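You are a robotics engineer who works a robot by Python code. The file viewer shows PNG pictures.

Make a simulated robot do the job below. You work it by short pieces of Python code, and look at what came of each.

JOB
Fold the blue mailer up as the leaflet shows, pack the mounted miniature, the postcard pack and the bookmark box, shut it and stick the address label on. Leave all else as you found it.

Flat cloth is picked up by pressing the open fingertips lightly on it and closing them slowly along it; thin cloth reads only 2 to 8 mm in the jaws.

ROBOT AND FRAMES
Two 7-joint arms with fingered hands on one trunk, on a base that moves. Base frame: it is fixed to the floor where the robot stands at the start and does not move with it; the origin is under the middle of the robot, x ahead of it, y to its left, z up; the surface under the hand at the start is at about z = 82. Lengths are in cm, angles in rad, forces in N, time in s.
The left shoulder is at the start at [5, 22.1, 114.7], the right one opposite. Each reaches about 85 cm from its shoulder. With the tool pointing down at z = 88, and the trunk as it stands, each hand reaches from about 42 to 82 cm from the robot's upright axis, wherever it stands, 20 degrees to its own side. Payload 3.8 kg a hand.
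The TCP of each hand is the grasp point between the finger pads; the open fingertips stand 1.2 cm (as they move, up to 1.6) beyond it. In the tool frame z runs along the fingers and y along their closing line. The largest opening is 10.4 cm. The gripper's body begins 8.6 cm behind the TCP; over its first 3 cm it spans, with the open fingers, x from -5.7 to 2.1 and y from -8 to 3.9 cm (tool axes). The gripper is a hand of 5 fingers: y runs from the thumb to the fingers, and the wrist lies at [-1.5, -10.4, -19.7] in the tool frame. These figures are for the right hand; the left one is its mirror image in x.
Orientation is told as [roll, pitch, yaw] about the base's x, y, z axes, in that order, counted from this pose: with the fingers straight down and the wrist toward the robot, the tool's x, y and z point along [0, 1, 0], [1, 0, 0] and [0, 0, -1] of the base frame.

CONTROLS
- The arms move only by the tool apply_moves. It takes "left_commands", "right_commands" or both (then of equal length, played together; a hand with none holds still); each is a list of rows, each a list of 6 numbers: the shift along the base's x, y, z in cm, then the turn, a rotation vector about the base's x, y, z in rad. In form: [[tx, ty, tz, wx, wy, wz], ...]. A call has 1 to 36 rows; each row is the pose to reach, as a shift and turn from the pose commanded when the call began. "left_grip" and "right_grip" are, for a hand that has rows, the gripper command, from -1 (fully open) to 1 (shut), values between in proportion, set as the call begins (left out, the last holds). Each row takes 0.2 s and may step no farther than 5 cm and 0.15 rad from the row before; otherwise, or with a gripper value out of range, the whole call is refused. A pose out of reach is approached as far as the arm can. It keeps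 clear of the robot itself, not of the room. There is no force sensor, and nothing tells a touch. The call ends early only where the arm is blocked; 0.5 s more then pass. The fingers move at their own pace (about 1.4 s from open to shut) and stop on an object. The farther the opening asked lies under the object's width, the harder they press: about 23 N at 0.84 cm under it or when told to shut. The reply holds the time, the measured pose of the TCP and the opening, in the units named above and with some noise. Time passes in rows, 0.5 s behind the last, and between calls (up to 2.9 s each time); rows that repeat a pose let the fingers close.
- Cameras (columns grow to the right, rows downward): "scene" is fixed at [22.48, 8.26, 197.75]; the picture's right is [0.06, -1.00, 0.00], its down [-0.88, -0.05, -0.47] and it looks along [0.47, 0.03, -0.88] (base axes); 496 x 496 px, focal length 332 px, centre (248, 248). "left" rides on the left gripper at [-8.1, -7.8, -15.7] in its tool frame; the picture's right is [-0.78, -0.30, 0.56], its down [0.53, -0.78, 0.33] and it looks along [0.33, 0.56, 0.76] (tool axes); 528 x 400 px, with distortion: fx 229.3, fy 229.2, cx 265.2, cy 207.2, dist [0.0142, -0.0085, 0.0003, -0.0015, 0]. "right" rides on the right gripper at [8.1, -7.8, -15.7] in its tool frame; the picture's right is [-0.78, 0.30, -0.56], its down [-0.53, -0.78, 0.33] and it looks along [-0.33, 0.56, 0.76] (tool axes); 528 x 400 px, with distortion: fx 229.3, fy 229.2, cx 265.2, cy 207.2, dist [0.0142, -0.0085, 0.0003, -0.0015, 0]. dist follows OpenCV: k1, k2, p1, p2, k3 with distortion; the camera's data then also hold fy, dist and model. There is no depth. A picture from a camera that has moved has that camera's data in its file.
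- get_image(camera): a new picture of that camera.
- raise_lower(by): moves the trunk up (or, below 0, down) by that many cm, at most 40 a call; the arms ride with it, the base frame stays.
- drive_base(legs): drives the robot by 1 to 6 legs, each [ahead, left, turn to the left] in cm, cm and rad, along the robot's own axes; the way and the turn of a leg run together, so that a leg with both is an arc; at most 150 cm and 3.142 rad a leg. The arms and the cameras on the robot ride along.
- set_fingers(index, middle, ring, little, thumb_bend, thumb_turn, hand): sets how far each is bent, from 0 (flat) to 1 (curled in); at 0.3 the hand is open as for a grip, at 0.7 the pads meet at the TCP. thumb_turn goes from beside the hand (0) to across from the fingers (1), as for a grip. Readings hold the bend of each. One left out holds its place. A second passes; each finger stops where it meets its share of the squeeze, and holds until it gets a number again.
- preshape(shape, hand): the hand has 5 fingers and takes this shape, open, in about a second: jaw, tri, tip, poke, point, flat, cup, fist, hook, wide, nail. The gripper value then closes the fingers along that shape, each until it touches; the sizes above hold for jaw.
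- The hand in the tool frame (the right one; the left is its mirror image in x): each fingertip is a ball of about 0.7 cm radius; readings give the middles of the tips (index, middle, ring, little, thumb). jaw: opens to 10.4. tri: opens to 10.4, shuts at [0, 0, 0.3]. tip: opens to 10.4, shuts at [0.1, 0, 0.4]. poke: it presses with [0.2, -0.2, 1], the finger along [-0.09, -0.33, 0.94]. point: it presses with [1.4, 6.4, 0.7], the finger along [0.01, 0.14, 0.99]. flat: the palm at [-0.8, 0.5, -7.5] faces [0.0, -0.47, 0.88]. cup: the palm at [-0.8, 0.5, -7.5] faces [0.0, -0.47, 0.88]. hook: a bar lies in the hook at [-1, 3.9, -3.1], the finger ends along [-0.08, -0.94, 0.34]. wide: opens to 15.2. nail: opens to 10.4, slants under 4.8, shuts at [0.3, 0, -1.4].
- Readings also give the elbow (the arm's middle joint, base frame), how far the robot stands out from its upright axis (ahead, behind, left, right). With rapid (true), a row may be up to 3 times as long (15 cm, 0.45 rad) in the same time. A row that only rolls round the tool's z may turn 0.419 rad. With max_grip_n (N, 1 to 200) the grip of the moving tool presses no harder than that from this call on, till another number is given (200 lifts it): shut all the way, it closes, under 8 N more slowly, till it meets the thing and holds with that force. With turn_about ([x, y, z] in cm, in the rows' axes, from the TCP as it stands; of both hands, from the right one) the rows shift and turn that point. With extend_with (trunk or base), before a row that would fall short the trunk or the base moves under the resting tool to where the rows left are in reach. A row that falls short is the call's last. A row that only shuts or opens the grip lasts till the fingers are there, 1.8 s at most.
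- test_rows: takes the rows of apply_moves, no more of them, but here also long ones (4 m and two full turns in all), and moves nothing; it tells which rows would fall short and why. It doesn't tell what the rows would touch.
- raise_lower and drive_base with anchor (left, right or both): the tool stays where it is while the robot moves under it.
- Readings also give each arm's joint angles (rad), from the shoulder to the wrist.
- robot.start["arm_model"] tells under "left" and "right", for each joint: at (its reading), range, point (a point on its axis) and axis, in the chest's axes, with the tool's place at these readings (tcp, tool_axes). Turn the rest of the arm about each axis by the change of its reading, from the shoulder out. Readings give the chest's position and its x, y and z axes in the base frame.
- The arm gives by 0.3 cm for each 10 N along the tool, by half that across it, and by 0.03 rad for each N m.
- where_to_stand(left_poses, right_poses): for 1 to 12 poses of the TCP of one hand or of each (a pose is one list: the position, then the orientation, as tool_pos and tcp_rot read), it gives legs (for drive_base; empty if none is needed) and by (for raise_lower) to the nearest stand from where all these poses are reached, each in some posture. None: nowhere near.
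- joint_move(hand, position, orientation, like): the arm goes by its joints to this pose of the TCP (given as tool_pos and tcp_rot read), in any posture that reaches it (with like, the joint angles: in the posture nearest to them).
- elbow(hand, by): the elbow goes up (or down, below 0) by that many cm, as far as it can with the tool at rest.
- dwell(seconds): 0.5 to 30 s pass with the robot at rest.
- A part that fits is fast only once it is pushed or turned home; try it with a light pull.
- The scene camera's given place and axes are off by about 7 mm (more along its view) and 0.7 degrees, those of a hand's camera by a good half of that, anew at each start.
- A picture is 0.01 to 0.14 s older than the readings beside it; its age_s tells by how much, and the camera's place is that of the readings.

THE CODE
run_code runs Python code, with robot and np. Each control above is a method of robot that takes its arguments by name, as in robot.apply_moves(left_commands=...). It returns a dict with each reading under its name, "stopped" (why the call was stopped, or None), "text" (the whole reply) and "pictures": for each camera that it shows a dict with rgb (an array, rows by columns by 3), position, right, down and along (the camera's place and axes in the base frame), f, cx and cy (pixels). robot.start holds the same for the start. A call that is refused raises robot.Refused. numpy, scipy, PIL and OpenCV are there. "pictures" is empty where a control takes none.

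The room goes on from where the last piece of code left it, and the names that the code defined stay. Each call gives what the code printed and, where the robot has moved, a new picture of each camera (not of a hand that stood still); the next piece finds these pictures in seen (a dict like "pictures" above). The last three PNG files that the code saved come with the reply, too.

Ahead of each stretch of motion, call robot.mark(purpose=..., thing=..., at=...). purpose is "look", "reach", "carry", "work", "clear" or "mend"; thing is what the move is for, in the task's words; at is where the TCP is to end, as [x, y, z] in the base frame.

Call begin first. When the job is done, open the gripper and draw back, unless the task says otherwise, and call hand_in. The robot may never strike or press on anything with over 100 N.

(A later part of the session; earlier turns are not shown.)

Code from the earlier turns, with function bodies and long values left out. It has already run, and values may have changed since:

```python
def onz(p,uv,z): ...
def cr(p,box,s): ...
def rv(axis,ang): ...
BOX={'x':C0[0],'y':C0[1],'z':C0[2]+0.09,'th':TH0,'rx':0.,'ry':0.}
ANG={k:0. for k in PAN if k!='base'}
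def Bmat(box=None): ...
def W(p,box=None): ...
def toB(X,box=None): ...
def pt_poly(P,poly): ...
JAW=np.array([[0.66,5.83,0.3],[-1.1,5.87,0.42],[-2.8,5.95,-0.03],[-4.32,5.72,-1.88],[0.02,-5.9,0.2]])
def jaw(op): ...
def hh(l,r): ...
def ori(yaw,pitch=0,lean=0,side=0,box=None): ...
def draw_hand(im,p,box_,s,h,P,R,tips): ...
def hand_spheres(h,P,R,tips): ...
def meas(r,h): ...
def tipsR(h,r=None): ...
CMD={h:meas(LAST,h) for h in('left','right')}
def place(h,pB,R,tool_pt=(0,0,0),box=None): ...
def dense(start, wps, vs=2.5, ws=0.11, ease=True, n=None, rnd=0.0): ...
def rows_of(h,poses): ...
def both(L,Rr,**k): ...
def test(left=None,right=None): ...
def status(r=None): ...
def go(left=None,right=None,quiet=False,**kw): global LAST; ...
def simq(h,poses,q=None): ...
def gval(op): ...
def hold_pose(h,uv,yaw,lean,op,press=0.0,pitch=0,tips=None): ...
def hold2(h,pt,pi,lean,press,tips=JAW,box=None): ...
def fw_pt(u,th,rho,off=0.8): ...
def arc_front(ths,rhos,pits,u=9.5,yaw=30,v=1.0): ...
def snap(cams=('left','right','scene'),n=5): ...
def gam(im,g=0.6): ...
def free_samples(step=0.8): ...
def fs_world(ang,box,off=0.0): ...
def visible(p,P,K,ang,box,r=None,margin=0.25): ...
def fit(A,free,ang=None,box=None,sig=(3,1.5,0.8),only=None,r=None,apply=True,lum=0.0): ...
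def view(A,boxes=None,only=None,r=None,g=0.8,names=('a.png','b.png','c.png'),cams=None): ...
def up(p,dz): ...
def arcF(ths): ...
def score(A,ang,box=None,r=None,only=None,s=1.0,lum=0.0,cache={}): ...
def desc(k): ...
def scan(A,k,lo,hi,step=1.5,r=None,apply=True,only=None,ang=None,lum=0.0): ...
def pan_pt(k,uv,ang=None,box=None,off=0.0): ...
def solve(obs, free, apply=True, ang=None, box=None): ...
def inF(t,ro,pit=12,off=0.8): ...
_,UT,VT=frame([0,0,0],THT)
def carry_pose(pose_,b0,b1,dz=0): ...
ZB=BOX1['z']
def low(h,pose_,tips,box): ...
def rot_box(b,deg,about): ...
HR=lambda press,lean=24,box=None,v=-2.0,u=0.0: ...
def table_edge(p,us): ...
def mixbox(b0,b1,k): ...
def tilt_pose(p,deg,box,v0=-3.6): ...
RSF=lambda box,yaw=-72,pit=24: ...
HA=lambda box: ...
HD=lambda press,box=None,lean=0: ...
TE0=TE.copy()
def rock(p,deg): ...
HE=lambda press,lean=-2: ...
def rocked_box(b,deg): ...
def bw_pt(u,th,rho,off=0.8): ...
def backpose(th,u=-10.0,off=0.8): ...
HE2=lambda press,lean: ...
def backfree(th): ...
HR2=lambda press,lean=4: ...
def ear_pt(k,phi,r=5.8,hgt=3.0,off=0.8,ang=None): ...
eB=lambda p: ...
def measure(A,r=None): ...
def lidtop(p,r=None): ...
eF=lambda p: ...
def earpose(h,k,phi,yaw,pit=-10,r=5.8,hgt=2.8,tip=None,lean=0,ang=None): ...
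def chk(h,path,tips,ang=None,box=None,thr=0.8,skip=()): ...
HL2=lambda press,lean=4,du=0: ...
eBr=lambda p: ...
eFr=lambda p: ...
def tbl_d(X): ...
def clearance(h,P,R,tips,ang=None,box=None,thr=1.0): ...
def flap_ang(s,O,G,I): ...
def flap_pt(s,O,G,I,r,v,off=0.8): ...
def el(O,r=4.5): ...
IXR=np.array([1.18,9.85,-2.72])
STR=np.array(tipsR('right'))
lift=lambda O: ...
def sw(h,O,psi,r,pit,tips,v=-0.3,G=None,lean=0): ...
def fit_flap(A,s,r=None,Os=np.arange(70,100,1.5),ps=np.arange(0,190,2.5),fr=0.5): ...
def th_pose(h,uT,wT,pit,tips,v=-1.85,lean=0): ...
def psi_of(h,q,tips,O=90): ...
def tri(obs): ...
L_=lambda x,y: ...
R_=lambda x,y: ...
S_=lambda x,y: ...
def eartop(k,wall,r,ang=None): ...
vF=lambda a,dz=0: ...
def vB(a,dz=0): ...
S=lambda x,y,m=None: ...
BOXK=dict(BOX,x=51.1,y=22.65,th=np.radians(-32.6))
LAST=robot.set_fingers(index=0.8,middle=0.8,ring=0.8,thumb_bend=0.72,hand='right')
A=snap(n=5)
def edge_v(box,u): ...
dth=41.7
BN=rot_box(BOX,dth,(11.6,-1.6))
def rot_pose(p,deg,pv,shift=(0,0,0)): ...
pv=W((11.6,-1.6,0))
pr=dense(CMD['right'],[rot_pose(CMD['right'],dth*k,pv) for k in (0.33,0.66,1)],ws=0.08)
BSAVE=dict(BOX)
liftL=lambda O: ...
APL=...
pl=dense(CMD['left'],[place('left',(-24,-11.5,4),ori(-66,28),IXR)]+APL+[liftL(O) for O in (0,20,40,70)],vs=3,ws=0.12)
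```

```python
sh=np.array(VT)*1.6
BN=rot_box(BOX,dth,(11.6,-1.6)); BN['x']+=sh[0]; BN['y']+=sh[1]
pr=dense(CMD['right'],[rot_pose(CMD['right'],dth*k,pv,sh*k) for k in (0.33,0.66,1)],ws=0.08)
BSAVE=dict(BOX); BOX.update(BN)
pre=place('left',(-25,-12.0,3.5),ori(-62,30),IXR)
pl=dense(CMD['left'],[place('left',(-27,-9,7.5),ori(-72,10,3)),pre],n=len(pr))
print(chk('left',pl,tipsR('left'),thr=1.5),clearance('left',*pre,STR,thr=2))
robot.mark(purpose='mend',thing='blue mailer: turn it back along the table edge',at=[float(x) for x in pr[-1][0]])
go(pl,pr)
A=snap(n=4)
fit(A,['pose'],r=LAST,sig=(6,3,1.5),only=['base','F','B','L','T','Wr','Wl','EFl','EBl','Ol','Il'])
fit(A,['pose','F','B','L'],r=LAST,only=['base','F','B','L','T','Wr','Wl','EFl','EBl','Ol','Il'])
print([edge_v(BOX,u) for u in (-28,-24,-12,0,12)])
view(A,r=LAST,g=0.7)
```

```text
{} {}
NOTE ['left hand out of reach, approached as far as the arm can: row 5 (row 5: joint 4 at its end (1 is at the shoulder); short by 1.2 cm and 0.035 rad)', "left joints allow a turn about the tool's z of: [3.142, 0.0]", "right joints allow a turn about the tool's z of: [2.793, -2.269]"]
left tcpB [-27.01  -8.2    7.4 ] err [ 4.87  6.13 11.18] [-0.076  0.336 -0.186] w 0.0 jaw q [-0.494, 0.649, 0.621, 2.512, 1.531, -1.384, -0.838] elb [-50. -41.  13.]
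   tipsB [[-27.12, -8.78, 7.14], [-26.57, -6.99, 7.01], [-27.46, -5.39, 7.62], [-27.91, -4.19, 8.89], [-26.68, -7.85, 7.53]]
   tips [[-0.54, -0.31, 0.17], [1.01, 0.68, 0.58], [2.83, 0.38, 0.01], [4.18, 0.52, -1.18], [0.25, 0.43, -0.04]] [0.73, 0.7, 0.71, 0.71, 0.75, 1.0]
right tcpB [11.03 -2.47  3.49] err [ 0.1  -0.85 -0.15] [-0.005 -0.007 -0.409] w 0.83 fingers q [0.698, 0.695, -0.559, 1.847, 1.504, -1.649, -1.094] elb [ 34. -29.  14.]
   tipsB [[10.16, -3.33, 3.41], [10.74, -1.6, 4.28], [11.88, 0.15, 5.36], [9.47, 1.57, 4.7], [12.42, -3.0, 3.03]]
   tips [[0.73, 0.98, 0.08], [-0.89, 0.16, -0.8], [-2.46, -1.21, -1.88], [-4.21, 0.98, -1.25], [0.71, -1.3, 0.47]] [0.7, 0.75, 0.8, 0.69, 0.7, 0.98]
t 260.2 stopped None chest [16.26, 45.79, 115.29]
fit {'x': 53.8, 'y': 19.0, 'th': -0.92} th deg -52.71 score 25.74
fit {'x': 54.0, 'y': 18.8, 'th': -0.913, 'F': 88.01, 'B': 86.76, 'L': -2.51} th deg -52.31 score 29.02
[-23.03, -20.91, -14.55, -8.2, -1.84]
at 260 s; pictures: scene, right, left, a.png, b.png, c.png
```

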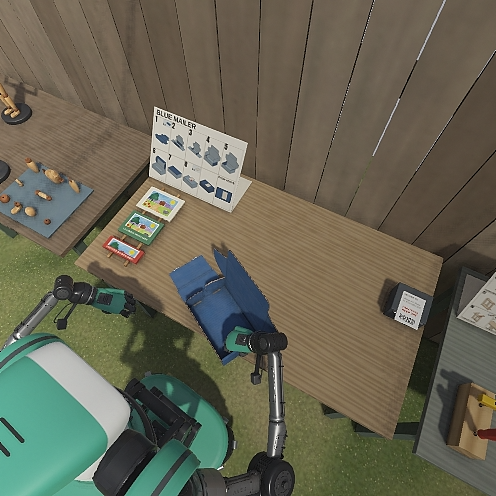

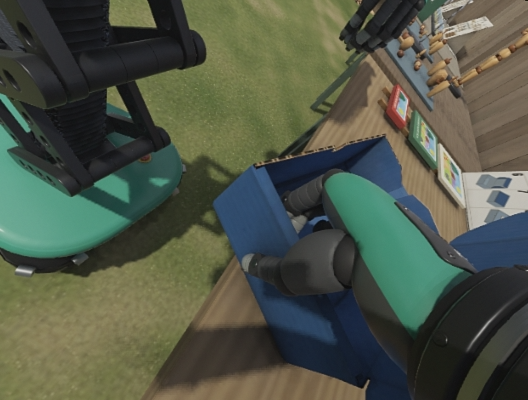

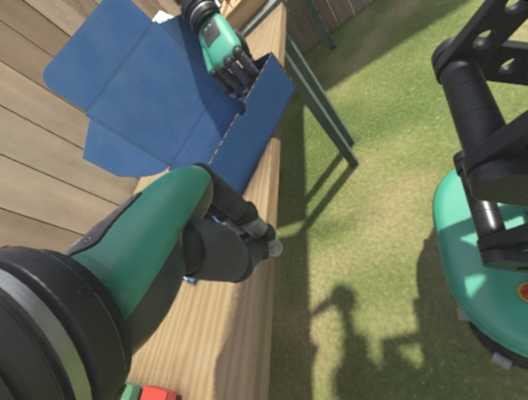

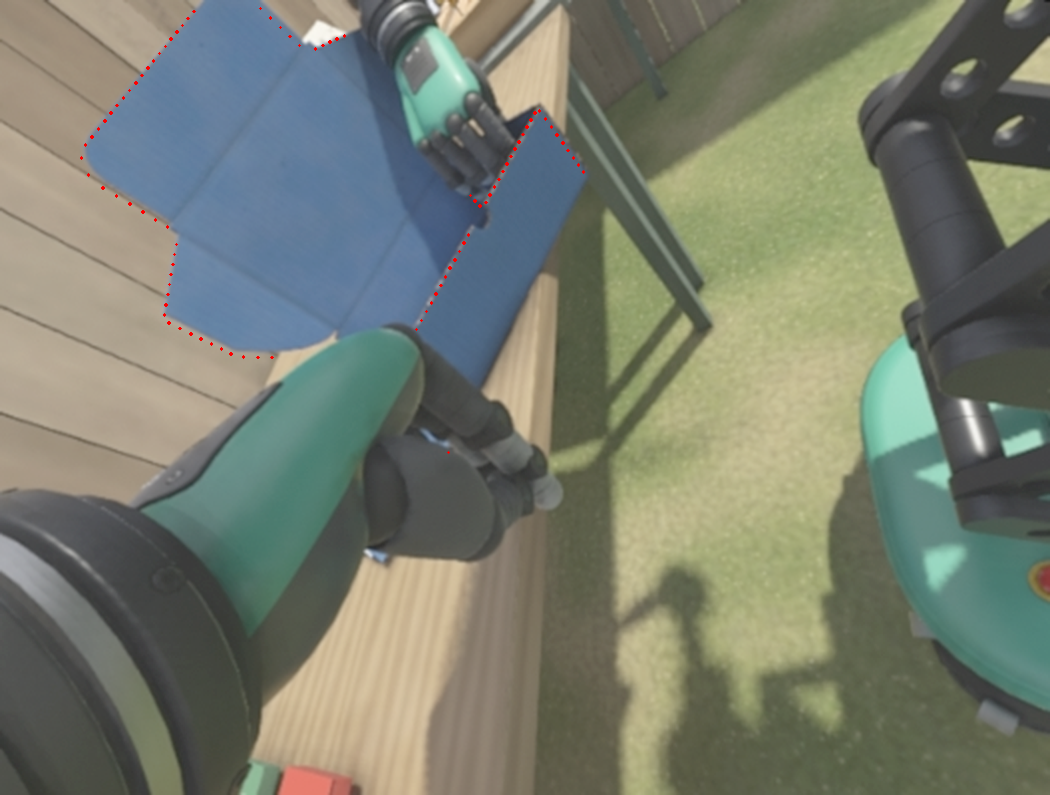

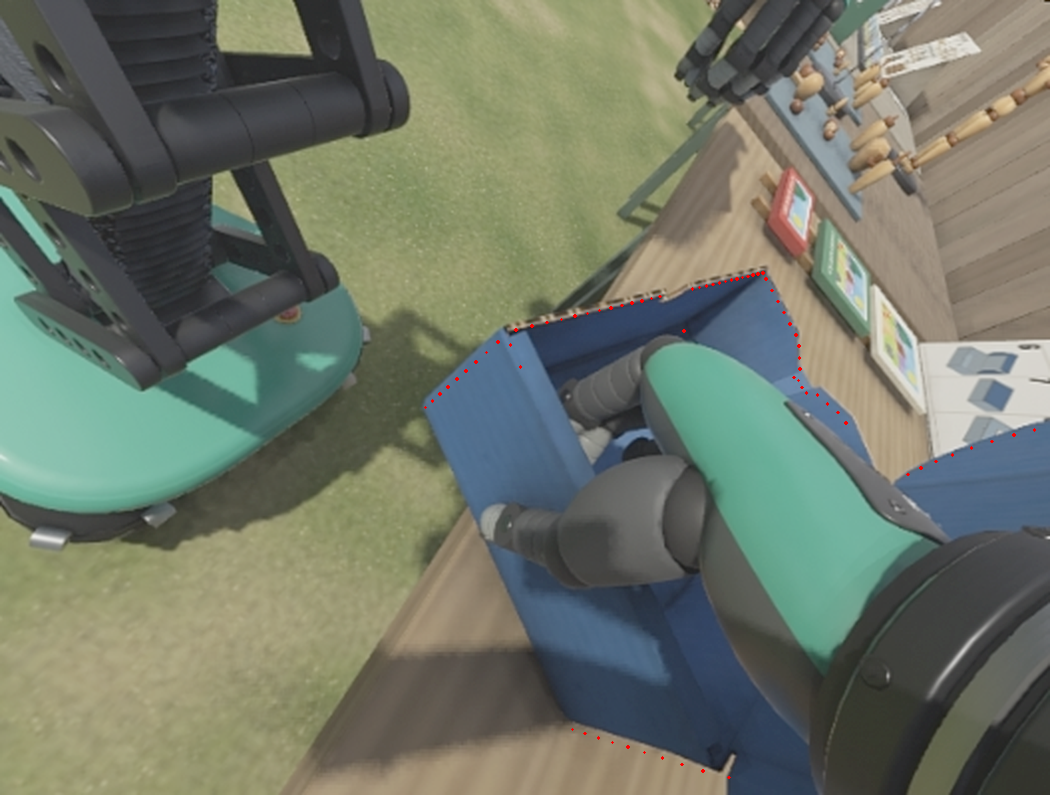

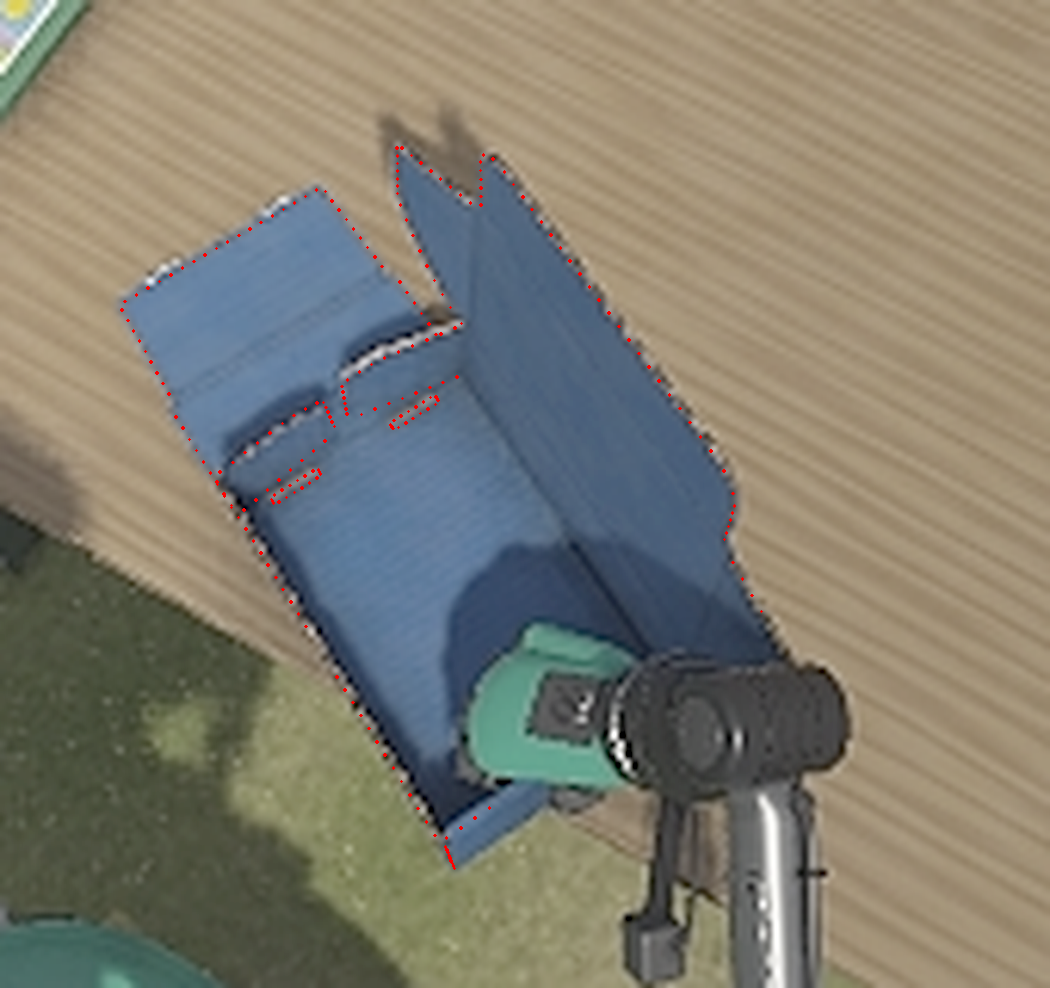

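```python
def go(left=None,right=None,quiet=False,**kw):
    global LAST
    n=max(len(p) for p in(left,right) if p is not None)
    if left is not None: left=list(left)+[left[-1]]*(n-len(left))
    if right is not None: right=list(right)+[right[-1]]*(n-len(right))
    for i in range(0,n,36):
        k=dict(kw) if i==0 else {a:b for a,b in kw.items() if not a.endswith('_grip')}
        for h,p in(('left',left),('right',right)):
            if p is not None: k[h+'_commands']=rows_of(h,p[i:i+36])
        r=robot.apply_moves(**k); LAST=r
        for h,p in(('left',left),('right',right)):
            if p is not None: CMD[h]=p[i:i+36][-1][:2]
        extra_=[l for l in r['text'].split('\n') if not l.startswith(('left_','right_','time_s','trunk travel','robot x','stands out','chest ')) and 'joints allow a turn' not in l]
        if extra_: print('NOTE',extra_)
        if r['stopped'] or 'out of reach' in r['text']:
            print('STOPPED',r['stopped']); r['short']=True
            for h in('left','right'): CMD[h]=meas(r,h)
            break
    if not quiet: status()
    return r
def ok(left=None,right=None):
    kw={}
    for h,p in(('left',left),('right',right)):
        if p is not None:
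            if len(p)>36: p=[p[int(i)] for i in np.linspace(0,len(p)-1,36).round()]
            kw[h+'_commands']=rows_of(h,p)
    t=robot.test_rows(**kw)['text']; g=t.startswith('every row is in reach')
    if not g: print('TEST',t)
    return g
CMD['left']=meas(LAST,'left'); CMD['right']=meas(LAST,'right')
dth=-22.4-np.degrees(BOX['th']); pv=W((11.6,-1.6,0))
BN=rot_box(BOX,dth,(11.6,-1.6)); sh=np.array(VT)*(edge_v(BN,0)+2.3); BN['x']+=sh[0]; BN['y']+=sh[1]
print(dth,sh,[edge_v(BN,u) for u in (-28,-24,-12,0,12)])
pr=dense(CMD['right'],[rot_pose(CMD['right'],(dth+1)*k,pv,sh*k) for k in (0.33,0.66,1)],ws=0.08)
print(len(pr),ok(None,pr),clearance('right',*meas(LAST,'right'),tipsR('right'),thr=1.0))
BSAVE=dict(BOX); BOX.update(BN)
for yaw,vv in ((-70,-11),(-78,-10.5)):
    pre=place('left',(-25.5,vv,3.0),ori(yaw,34),IXR)
    pl=dense(CMD['left'],[pre],n=len(pr))
    APL=[place('left',(-26.0,-10.0,-1.9),ori(yaw+2,44),IXR),place('left',(-24.9,-5.6,-1.9),ori(yaw+4,44),IXR)]
    p2=dense(pre,APL,vs=3,ws=0.12)
    print(yaw,chk('left',pl,tipsR('left'),thr=1.5),chk('left',[pre]+p2,STR,thr=1.5),ok(pl+p2+dense(p2[-1],[liftL(O) for O in (10,20,40,70)]),None))
print(chk('left',[liftL(O) for O in (0,10,20,30,40,55,70)],STR,thr=1.5,skip=('Il','Ol','Gl')))
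BOX.update(BSAVE)
```

```text
29.907904745391136 [ 0.637 -0.289  0.   ] [-1.32, -1.46, -1.88, -2.3, -2.72]
9 True {('EFr', 'index'): 0.04, ('EFr', 'middle'): 0.36, ('EFr', 'ring'): 0.8, ('EFr', 'thumb'): 0.22, ('EBr', 'ring'): 0.23, ('Wr', 'wrist'): 0.32, ('Or', 'index'): 0.43, ('Or', 'middle'): 0.78, ('Or', 'ring'): 0.67, ('Or', 'thumb'): -0.2, ('Gr', 'index'): 0.78, ('Gr', 'thumb'): 0.42, ('Ir', 'index'): -0.57, ('Ir', 'middle'): -0.16, ('Ir', 'ring'): -0.19, ('Ir', 'thumb'): 0.82}
-70 {} {('Il', 'index'): (1.12, 5), ('tbl', 'little'): (1.42, 6)} True
-78 {('Il', 'middle'): (1.36, 4)} {('Il', 'index'): (1.12, 4), ('tbl', 'little'): (0.23, 5), ('tbl', 'ring'): (1.38, 5), ('tbl', 'palm'): (0.6, 5)} True
{('tbl', 'little'): (0.35, 2), ('tbl', 'palm'): (1.45, 1), ('tbl', 'ring'): (1.23, 2)}
at 260 s; pictures: scene
```

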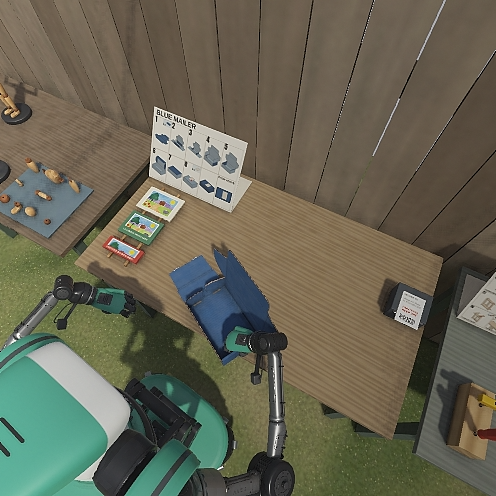

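```python
BOX.update(BN)
pre=place('left',(-25.5,-11.5,3.0),ori(-69,34),IXR)
pl=dense(CMD['left'],[pre],n=len(pr))
robot.mark(purpose='mend',thing='blue mailer: turn it back along the table edge',at=[float(x) for x in pr[-1][0]])
go(pl,pr)
A=snap(n=4)
OB=['base','F','B','L','T','Wr','Wl','EFl','EBl','Ol','Il']
fit(A,['pose'],r=LAST,sig=(6,3,1.5),only=OB)
fit(A,['pose','F','B','L'],r=LAST,only=OB)
print([edge_v(BOX,u) for u in (-28,-24,-12,0,12)])
view(A,r=LAST,g=0.7)
```

```text
left tcpB [-32.12 -12.81  -4.91] err [ 0.01 -0.03 -0.15] [0.004 0.002 0.001] w 0.0 jaw q [-0.649, 0.246, 0.637, 2.046, 1.85, -1.431, -1.639] elb [-41. -49.  11.]
   tipsB [[-32.08, -13.37, -5.23], [-31.65, -11.55, -5.01], [-32.84, -10.06, -4.7], [-33.83, -9.0, -3.63], [-31.9, -12.46, -4.64]]
   tips [[-0.54, -0.31, 0.17], [1.01, 0.68, 0.58], [2.83, 0.38, 0.01], [4.18, 0.52, -1.18], [0.25, 0.43, -0.04]] [0.73, 0.7, 0.71, 0.71, 0.75, 1.0]
right tcpB [11.15 -1.99  3.45] err [-0.    0.01 -0.04] [ 0.006 -0.001  0.008] w 0.86 fingers q [0.997, 0.667, -0.883, 1.637, 1.684, -1.808, -1.545] elb [ 33. -23.  18.]
   tipsB [[10.88, -3.09, 3.19], [10.67, -1.19, 4.2], [10.67, 0.97, 5.53], [7.72, 0.65, 4.67], [12.61, -1.71, 2.99]]
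   tips [[0.68, 0.91, 0.25], [-0.92, -0.14, -0.76], [-2.59, -1.52, -2.08], [-4.21, 0.98, -1.25], [0.71, -1.3, 0.47]] [0.7, 0.75, 0.81, 0.69, 0.7, 0.98]
t 262.4 stopped None chest [16.22, 45.87, 115.3]
fit {'x': 50.55, 'y': 22.31, 'th': -0.429} th deg -24.57 score 27.45
fit {'x': 50.46, 'y': 22.38, 'th': -0.431, 'F': 88.81, 'B': 85.98, 'L': -1.78} th deg -24.72 score 30.49
[-2.7, -2.68, -2.61, -2.55, -2.48]
at 262 s; pictures: scene, right, left, a.png, b.png, c.png
```

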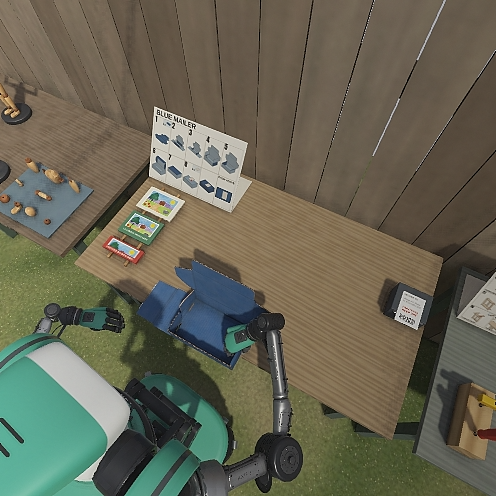

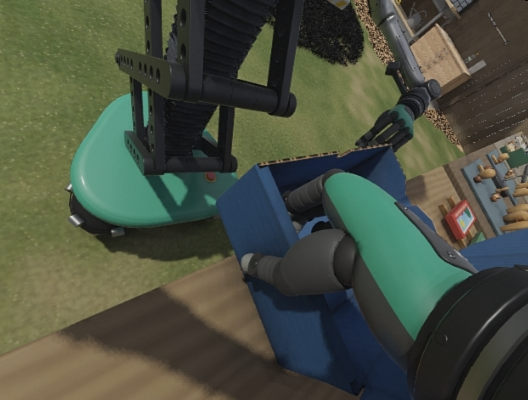

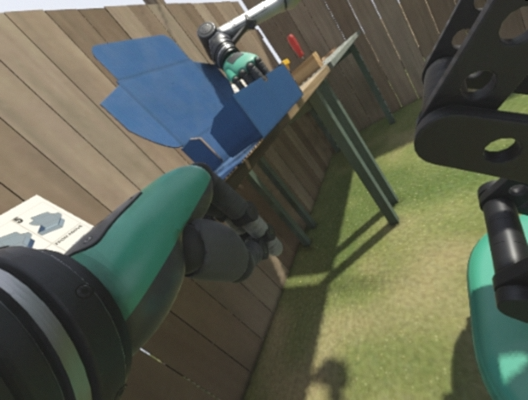

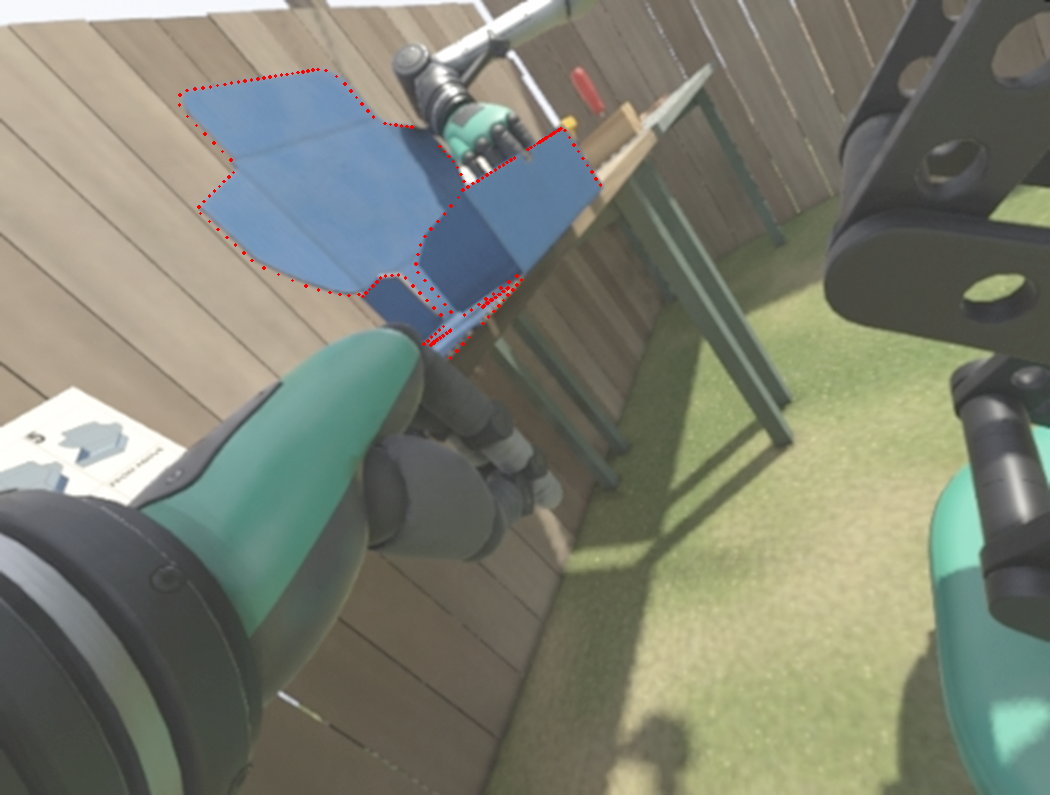

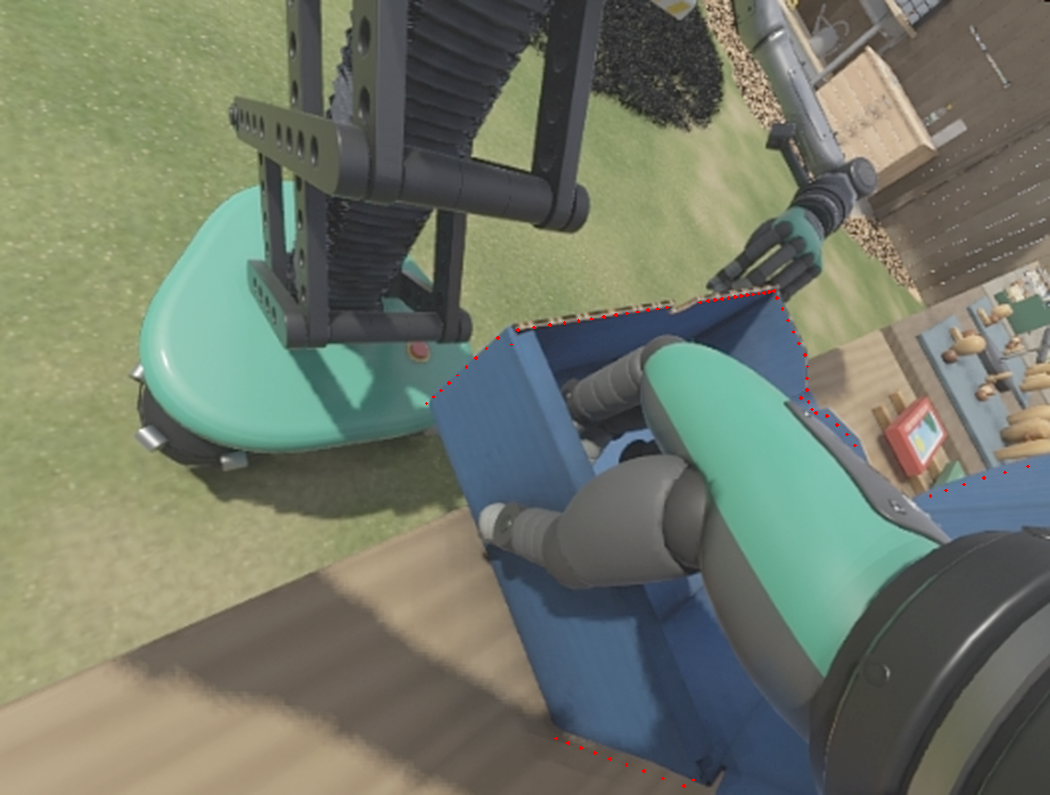

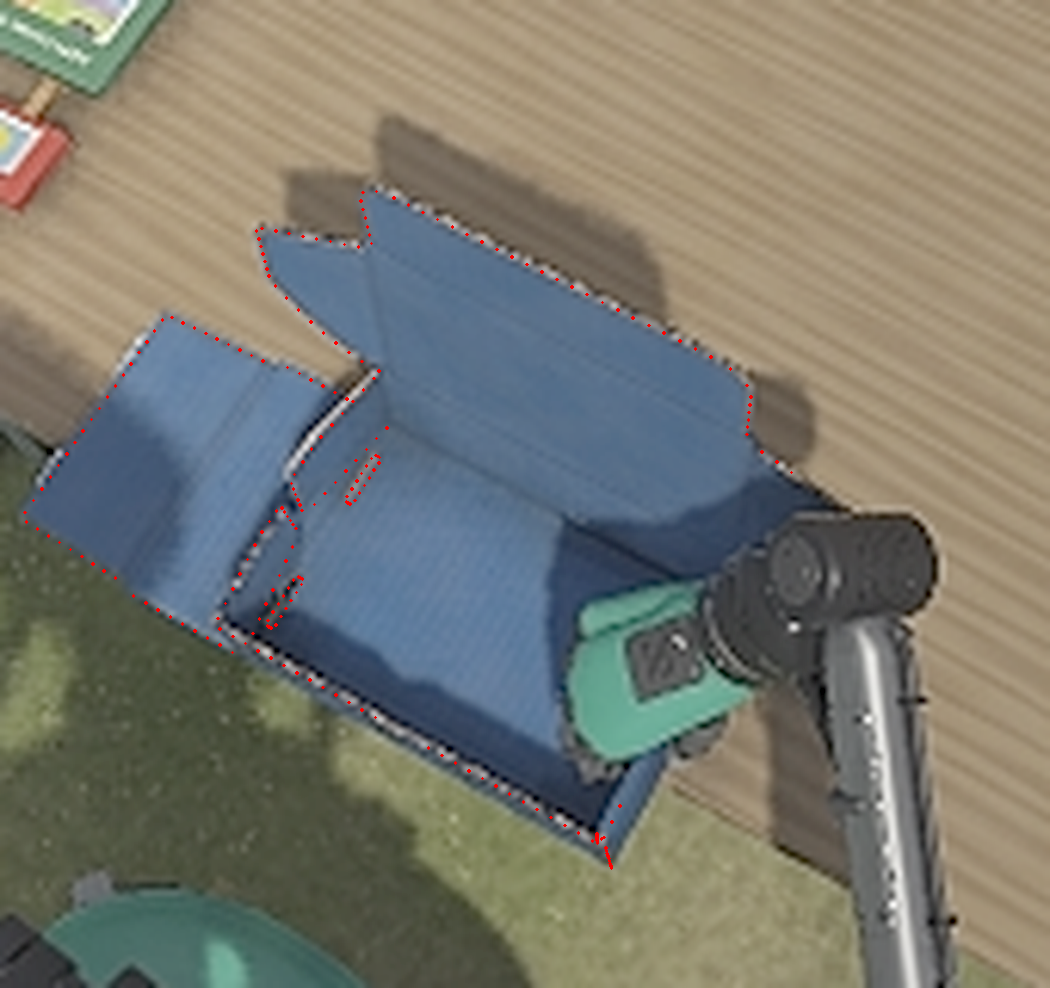

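```python
ANG.update(Or=90,Gr=90,Ir=90,EFr=90,EBr=90)
q=meas(LAST,'right')
print(clearance('right',*q,JAW,thr=1.2))
HRn=lambda press,lean=4: hold2('right',(8.6,0.7),(-3.1,0.1),lean,press)
print(clearance('right',*HRn(0.25),JAW,thr=1.5))
# narrower hold
J8=jaw(7.6)
HR8=lambda press,lean=4: hold2('right',(8.6,0.7),(-0.3,0.1),lean,press,tips=J8)
print(clearance('right',*HR8(0.25),J8,thr=1.5))
print(A['right']['position'],toB(A['right']['position']))
```

```text
{('F', 'index'): 0.89, ('Wr', 'wrist'): -0.14}
{('base', 'index'): -0.25, ('base', 'middle'): -0.25, ('base', 'ring'): 0.32, ('base', 'thumb'): -0.25, ('tbl', 'index'): -0.07, ('tbl', 'middle'): -0.07, ('tbl', 'ring'): 0.5, ('tbl', 'thumb'): -0.07}
{('base', 'index'): -0.25, ('base', 'middle'): -0.22, ('base', 'ring'): 0.33, ('base', 'thumb'): -0.25, ('EFr', 'thumb'): 1.15, ('EBr', 'thumb'): 1.2, ('Or', 'thumb'): 1.43, ('Gr', 'thumb'): 1.27, ('Ir', 'thumb'): 0.73, ('tbl', 'index'): -0.07, ('tbl', 'middle'): -0.04, ('tbl', 'ring'): 0.51, ('tbl', 'thumb'): -0.07}
[ 38.469   3.649 101.411] [22.031 -3.058 19.447]
at 262 s; pictures: none, as the robot has not moved
```

```python
robot.mark(purpose='clear',thing='right side wall of the mailer',at=[float(x) for x in CMD['right'][0]])
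LAST=robot.preshape(shape='jaw',hand='right')
A=snap(n=4)
fit(A,['pose','F','B','L'],r=LAST,only=OB)
status()
view(A,r=LAST,g=0.7,cams=['right','scene'])
```

```text
fit {'x': 50.36, 'y': 21.91, 'th': -0.449, 'F': 89.74, 'B': 86.2, 'L': -2.81} th deg -25.72 score 30.91
left tcpB [-32.11 -15.    -4.88] err [ 0.03 -0.01 -0.12] [0.004 0.002 0.001] w 0.0 jaw q [-0.648, 0.248, 0.637, 2.046, 1.85, -1.431, -1.637] elb [-39. -52.  11.]
   tipsB [[-32.03, -15.56, -5.2], [-31.72, -13.71, -4.98], [-32.99, -12.29, -4.67], [-34.04, -11.29, -3.6], [-31.91, -14.64, -4.61]]
   tips [[-0.54, -0.31, 0.17], [1.01, 0.68, 0.58], [2.83, 0.38, 0.01], [4.18, 0.52, -1.18], [0.25, 0.43, -0.04]] [0.73, 0.7, 0.71, 0.71, 0.75, 1.0]
right tcpB [10.42 -1.67  3.46] err [-0.02  0.04 -0.03] [0.006 0.003 0.008] w 9.56 jaw q [0.995, 0.667, -0.88, 1.637, 1.686, -1.806, -1.546] elb [ 34. -22.  18.]
   tipsB [[6.77, -6.0, 3.06], [5.83, -4.58, 2.89], [4.94, -3.02, 3.14], [3.82, -1.84, 4.97], [14.76, 2.26, 3.31]]
   tips [[0.72, 5.62, 0.36], [-0.96, 5.35, 0.53], [-2.71, 4.95, 0.28], [-4.34, 4.97, -1.55], [0.04, -5.86, 0.19]] [0.31, 0.34, 0.37, 0.39, 0.34, 0.98]
t 263.3 stopped None chest [16.23, 45.85, 115.29]
at 266 s; pictures: scene, right, a.png, b.png
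```

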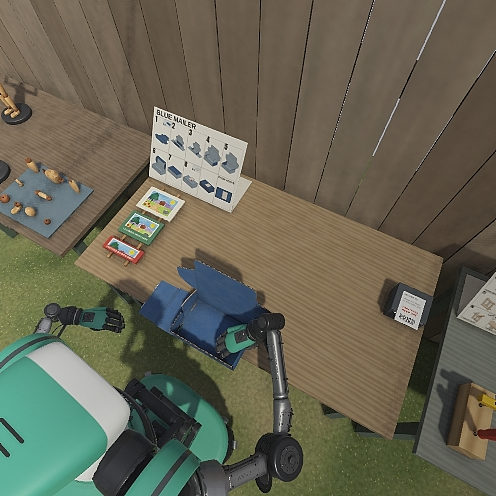

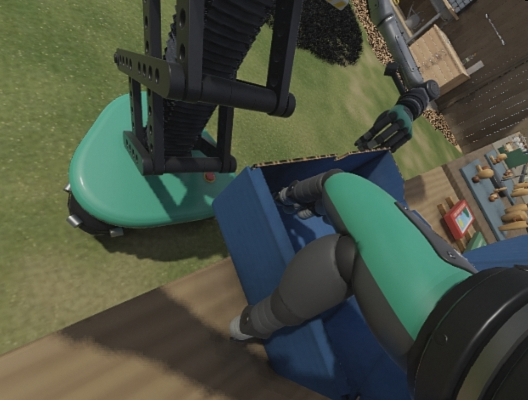

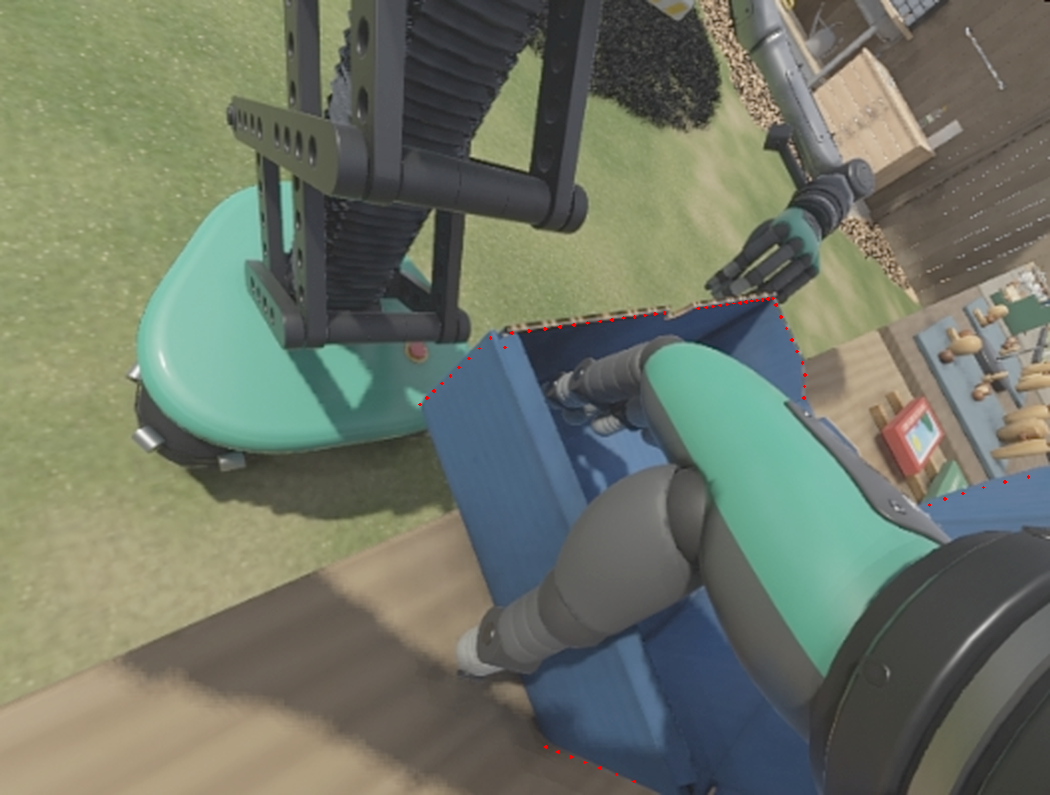

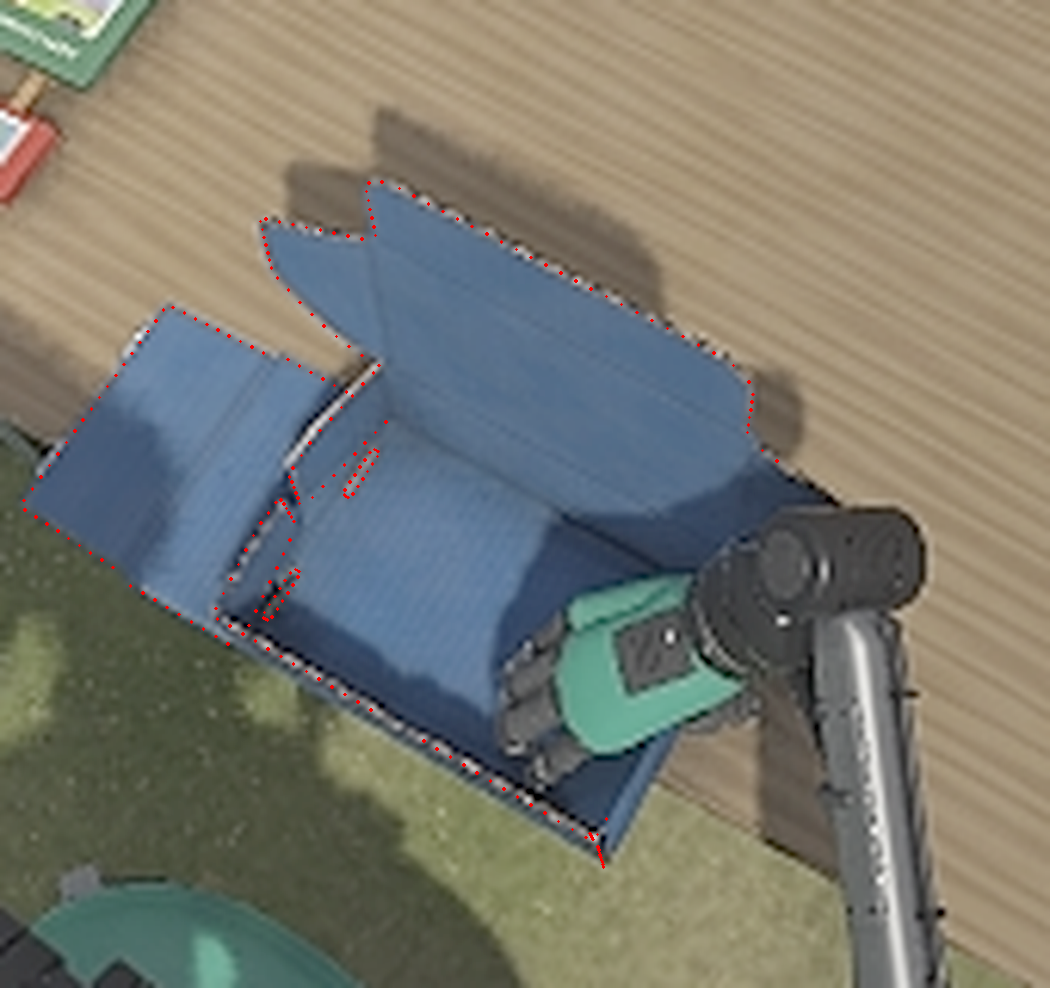

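```python
CMD['right']=meas(LAST,'right')
HR=HR8(0.25); 
wp=[place('right',(10.8,-1.8,7.0),ori(118,0,0)),place('right',(9.5,-0.8,9.7),ori(106,0,2)),(W((4.4,0.8,9.3)),HR[1]),(*up(HR,1.2),2.5),(*HR,0.6)]
pr=dense(CMD['right'],wp,vs=2.6,ws=0.12)
print(len(pr),chk('right',dense(CMD['right'],wp,vs=0.6),J8,thr=0.8,skip=('base','tbl')))
if ok(None,pr):
    robot.mark(purpose='reach',thing='base of the mailer, to hold it',at=[float(x) for x in HR[0]])
    go(None,pr,right_grip=gval(7.6),quiet=True)
    robot.mark(purpose='reach',thing='left side flap of the mailer, from below',at=[float(x) for x in place('left',(-24.9,-5.6,-1.9),ori(-62,44),IXR)[0]])
    LAST=robot.preshape(shape='point',hand='left'); LAST=robot.set_fingers(index=0,hand='left')
    A=snap(n=4)
    fit(A,['pose','F','B','L'],r=LAST,only=OB)
    status(); print([edge_v(BOX,u) for u in (-28,-24,-12,0,12)])
    view(A,r=LAST,g=0.7)
```

```text
13 {('Wr', 'wrist'): (-0.01, 0), ('Ir', 'thumb'): (0.7, 23)}
fit {'x': 49.75, 'y': 20.5, 'th': -0.435, 'F': 90.51, 'B': 85.9, 'L': -1.73} th deg -24.92 score 39.82
left tcpB [-33.91 -14.66  -4.89] err [-0.02 -0.08 -0.13] [ 0.005 -0.001  0.002] w 5.01 fingers q [-0.648, 0.248, 0.637, 2.044, 1.85, -1.431, -1.637] elb [-41. -51.  11.]
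   tipsB [[-27.42, -13.11, 2.34], [-37.78, -15.27, -0.53], [-38.89, -14.1, -0.31], [-39.53, -13.08, -0.0], [-32.18, -15.93, -1.02]]
   tips [[-1.15, 9.5, -2.3], [1.01, -0.69, -5.73], [2.53, -1.02, -6.22], [3.72, -1.0, -6.57], [-1.84, 3.07, -2.61]] [0.0, 1.0, 0.99, 0.99, 0.99, 0.87]
right tcpB [2.58 0.53 1.43] err [-0.01 -0.08  0.6 ] [ 0.008 -0.01  -0.003] w 7.82 jaw q [0.817, 0.712, -0.829, 1.864, 1.41, -1.295, -0.869] elb [ 33. -25.  16.]
   tipsB [[-1.99, 0.04, 1.04], [-1.85, 1.73, 1.14], [-2.05, 3.32, 1.67], [-1.93, 4.76, 3.24], [7.13, 0.44, 1.2]]
   tips [[0.6, 4.55, 0.37], [-1.09, 4.44, 0.4], [-2.71, 4.68, -0.01], [-4.27, 4.59, -1.46], [0.02, -4.56, 0.2]] [0.41, 0.41, 0.41, 0.41, 0.39, 0.99]
t 274.1 stopped None chest [16.14, 45.97, 115.2]
[-2.93, -2.89, -2.78, -2.67, -2.56]
at 274 s; pictures: scene, right, left, a.png, b.png, c.png
```

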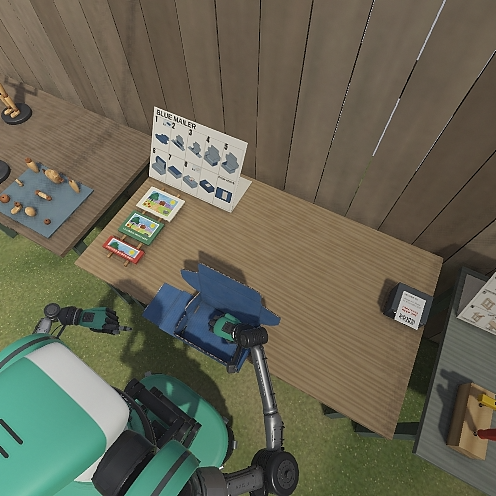

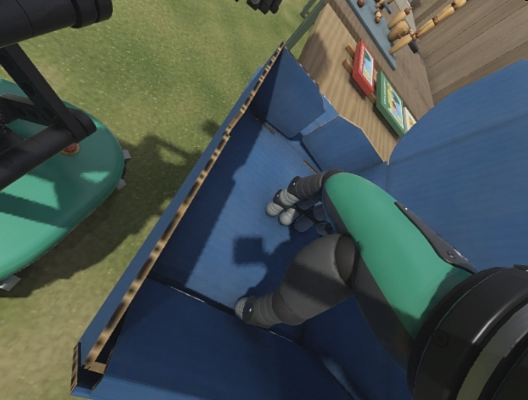

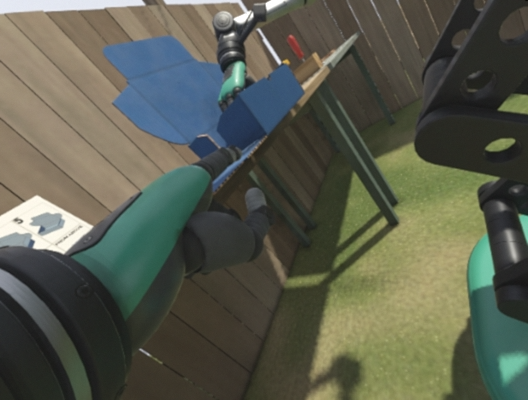

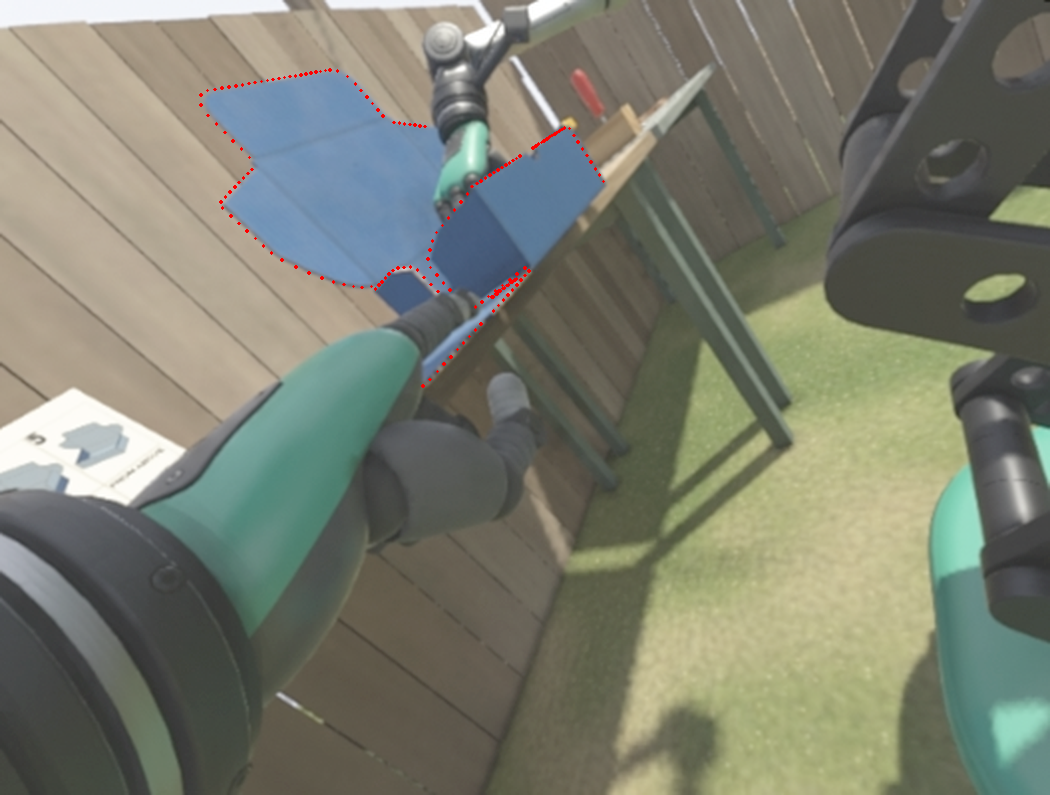

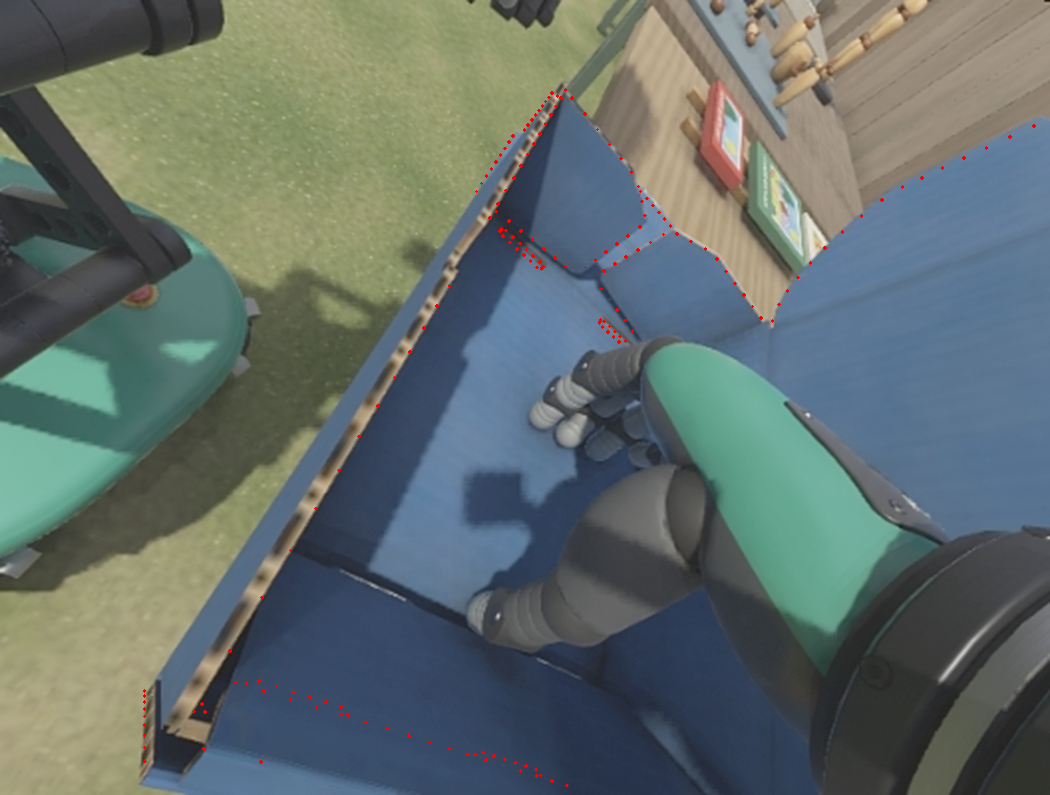

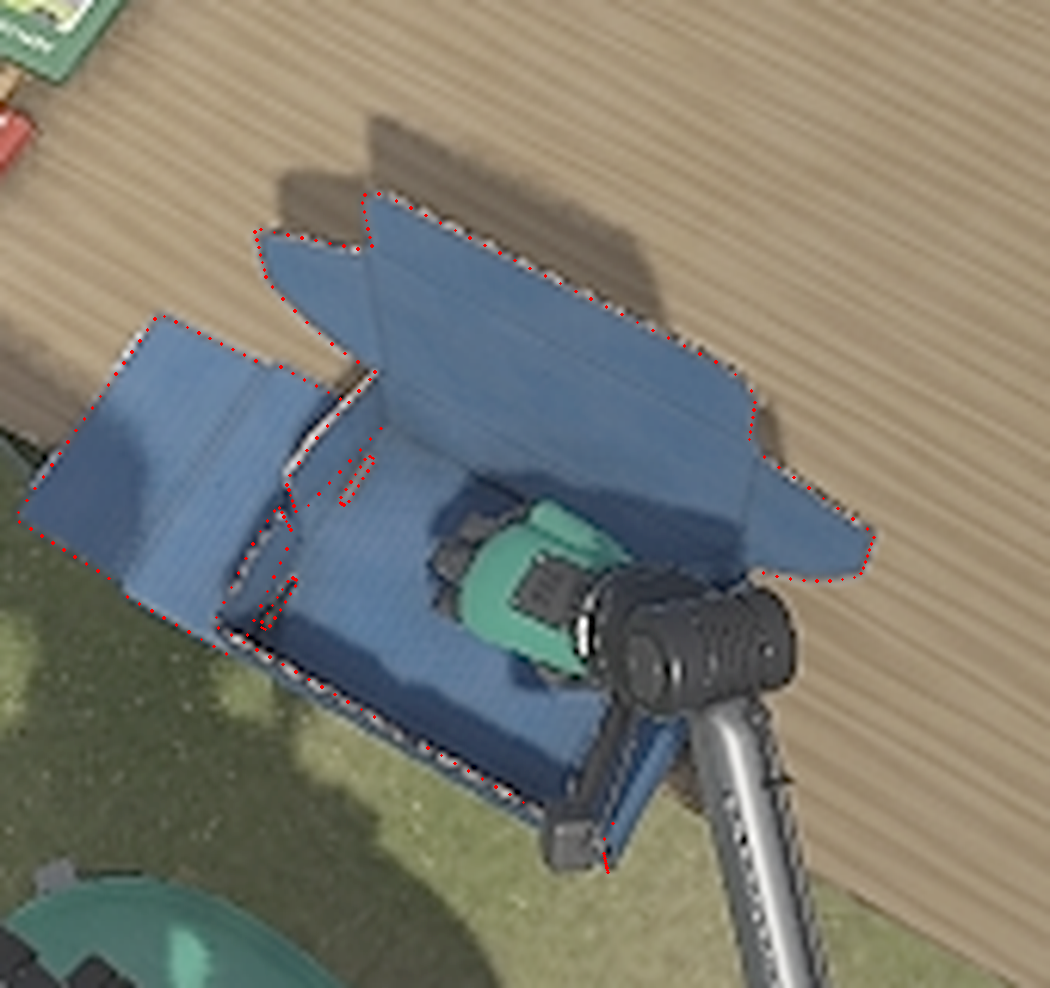

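```python
A=snap(n=10)
gam(cr(A['right'],[50,250,370,400],3.4),0.45).save('a.png')
gam(cr(A['right'],[60,320,160,400],10),0.5).save('b.png')
gam(cr(A['right'],[135,260,255,330],9),0.42).save('c.png')
R=A['right']
for nm,px in (('I bottom front corner',(293,550)),('tab start',(340,569)),('tab end',(407,599)),('rear tab start',(537,657))):
    print(nm,toB(onz(R,np.array(px)/(1050/528)-.5,ZB+0.15)).round(2))
```

```text
I bottom front corner [[ 7.74 -6.48  0.15]]
tab start [[ 7.68 -4.88  0.15]]
tab end [[ 7.68 -2.26  0.15]]
rear tab start [[7.65 4.01 0.15]]
at 274 s; pictures: a.png, b.png, c.png
```

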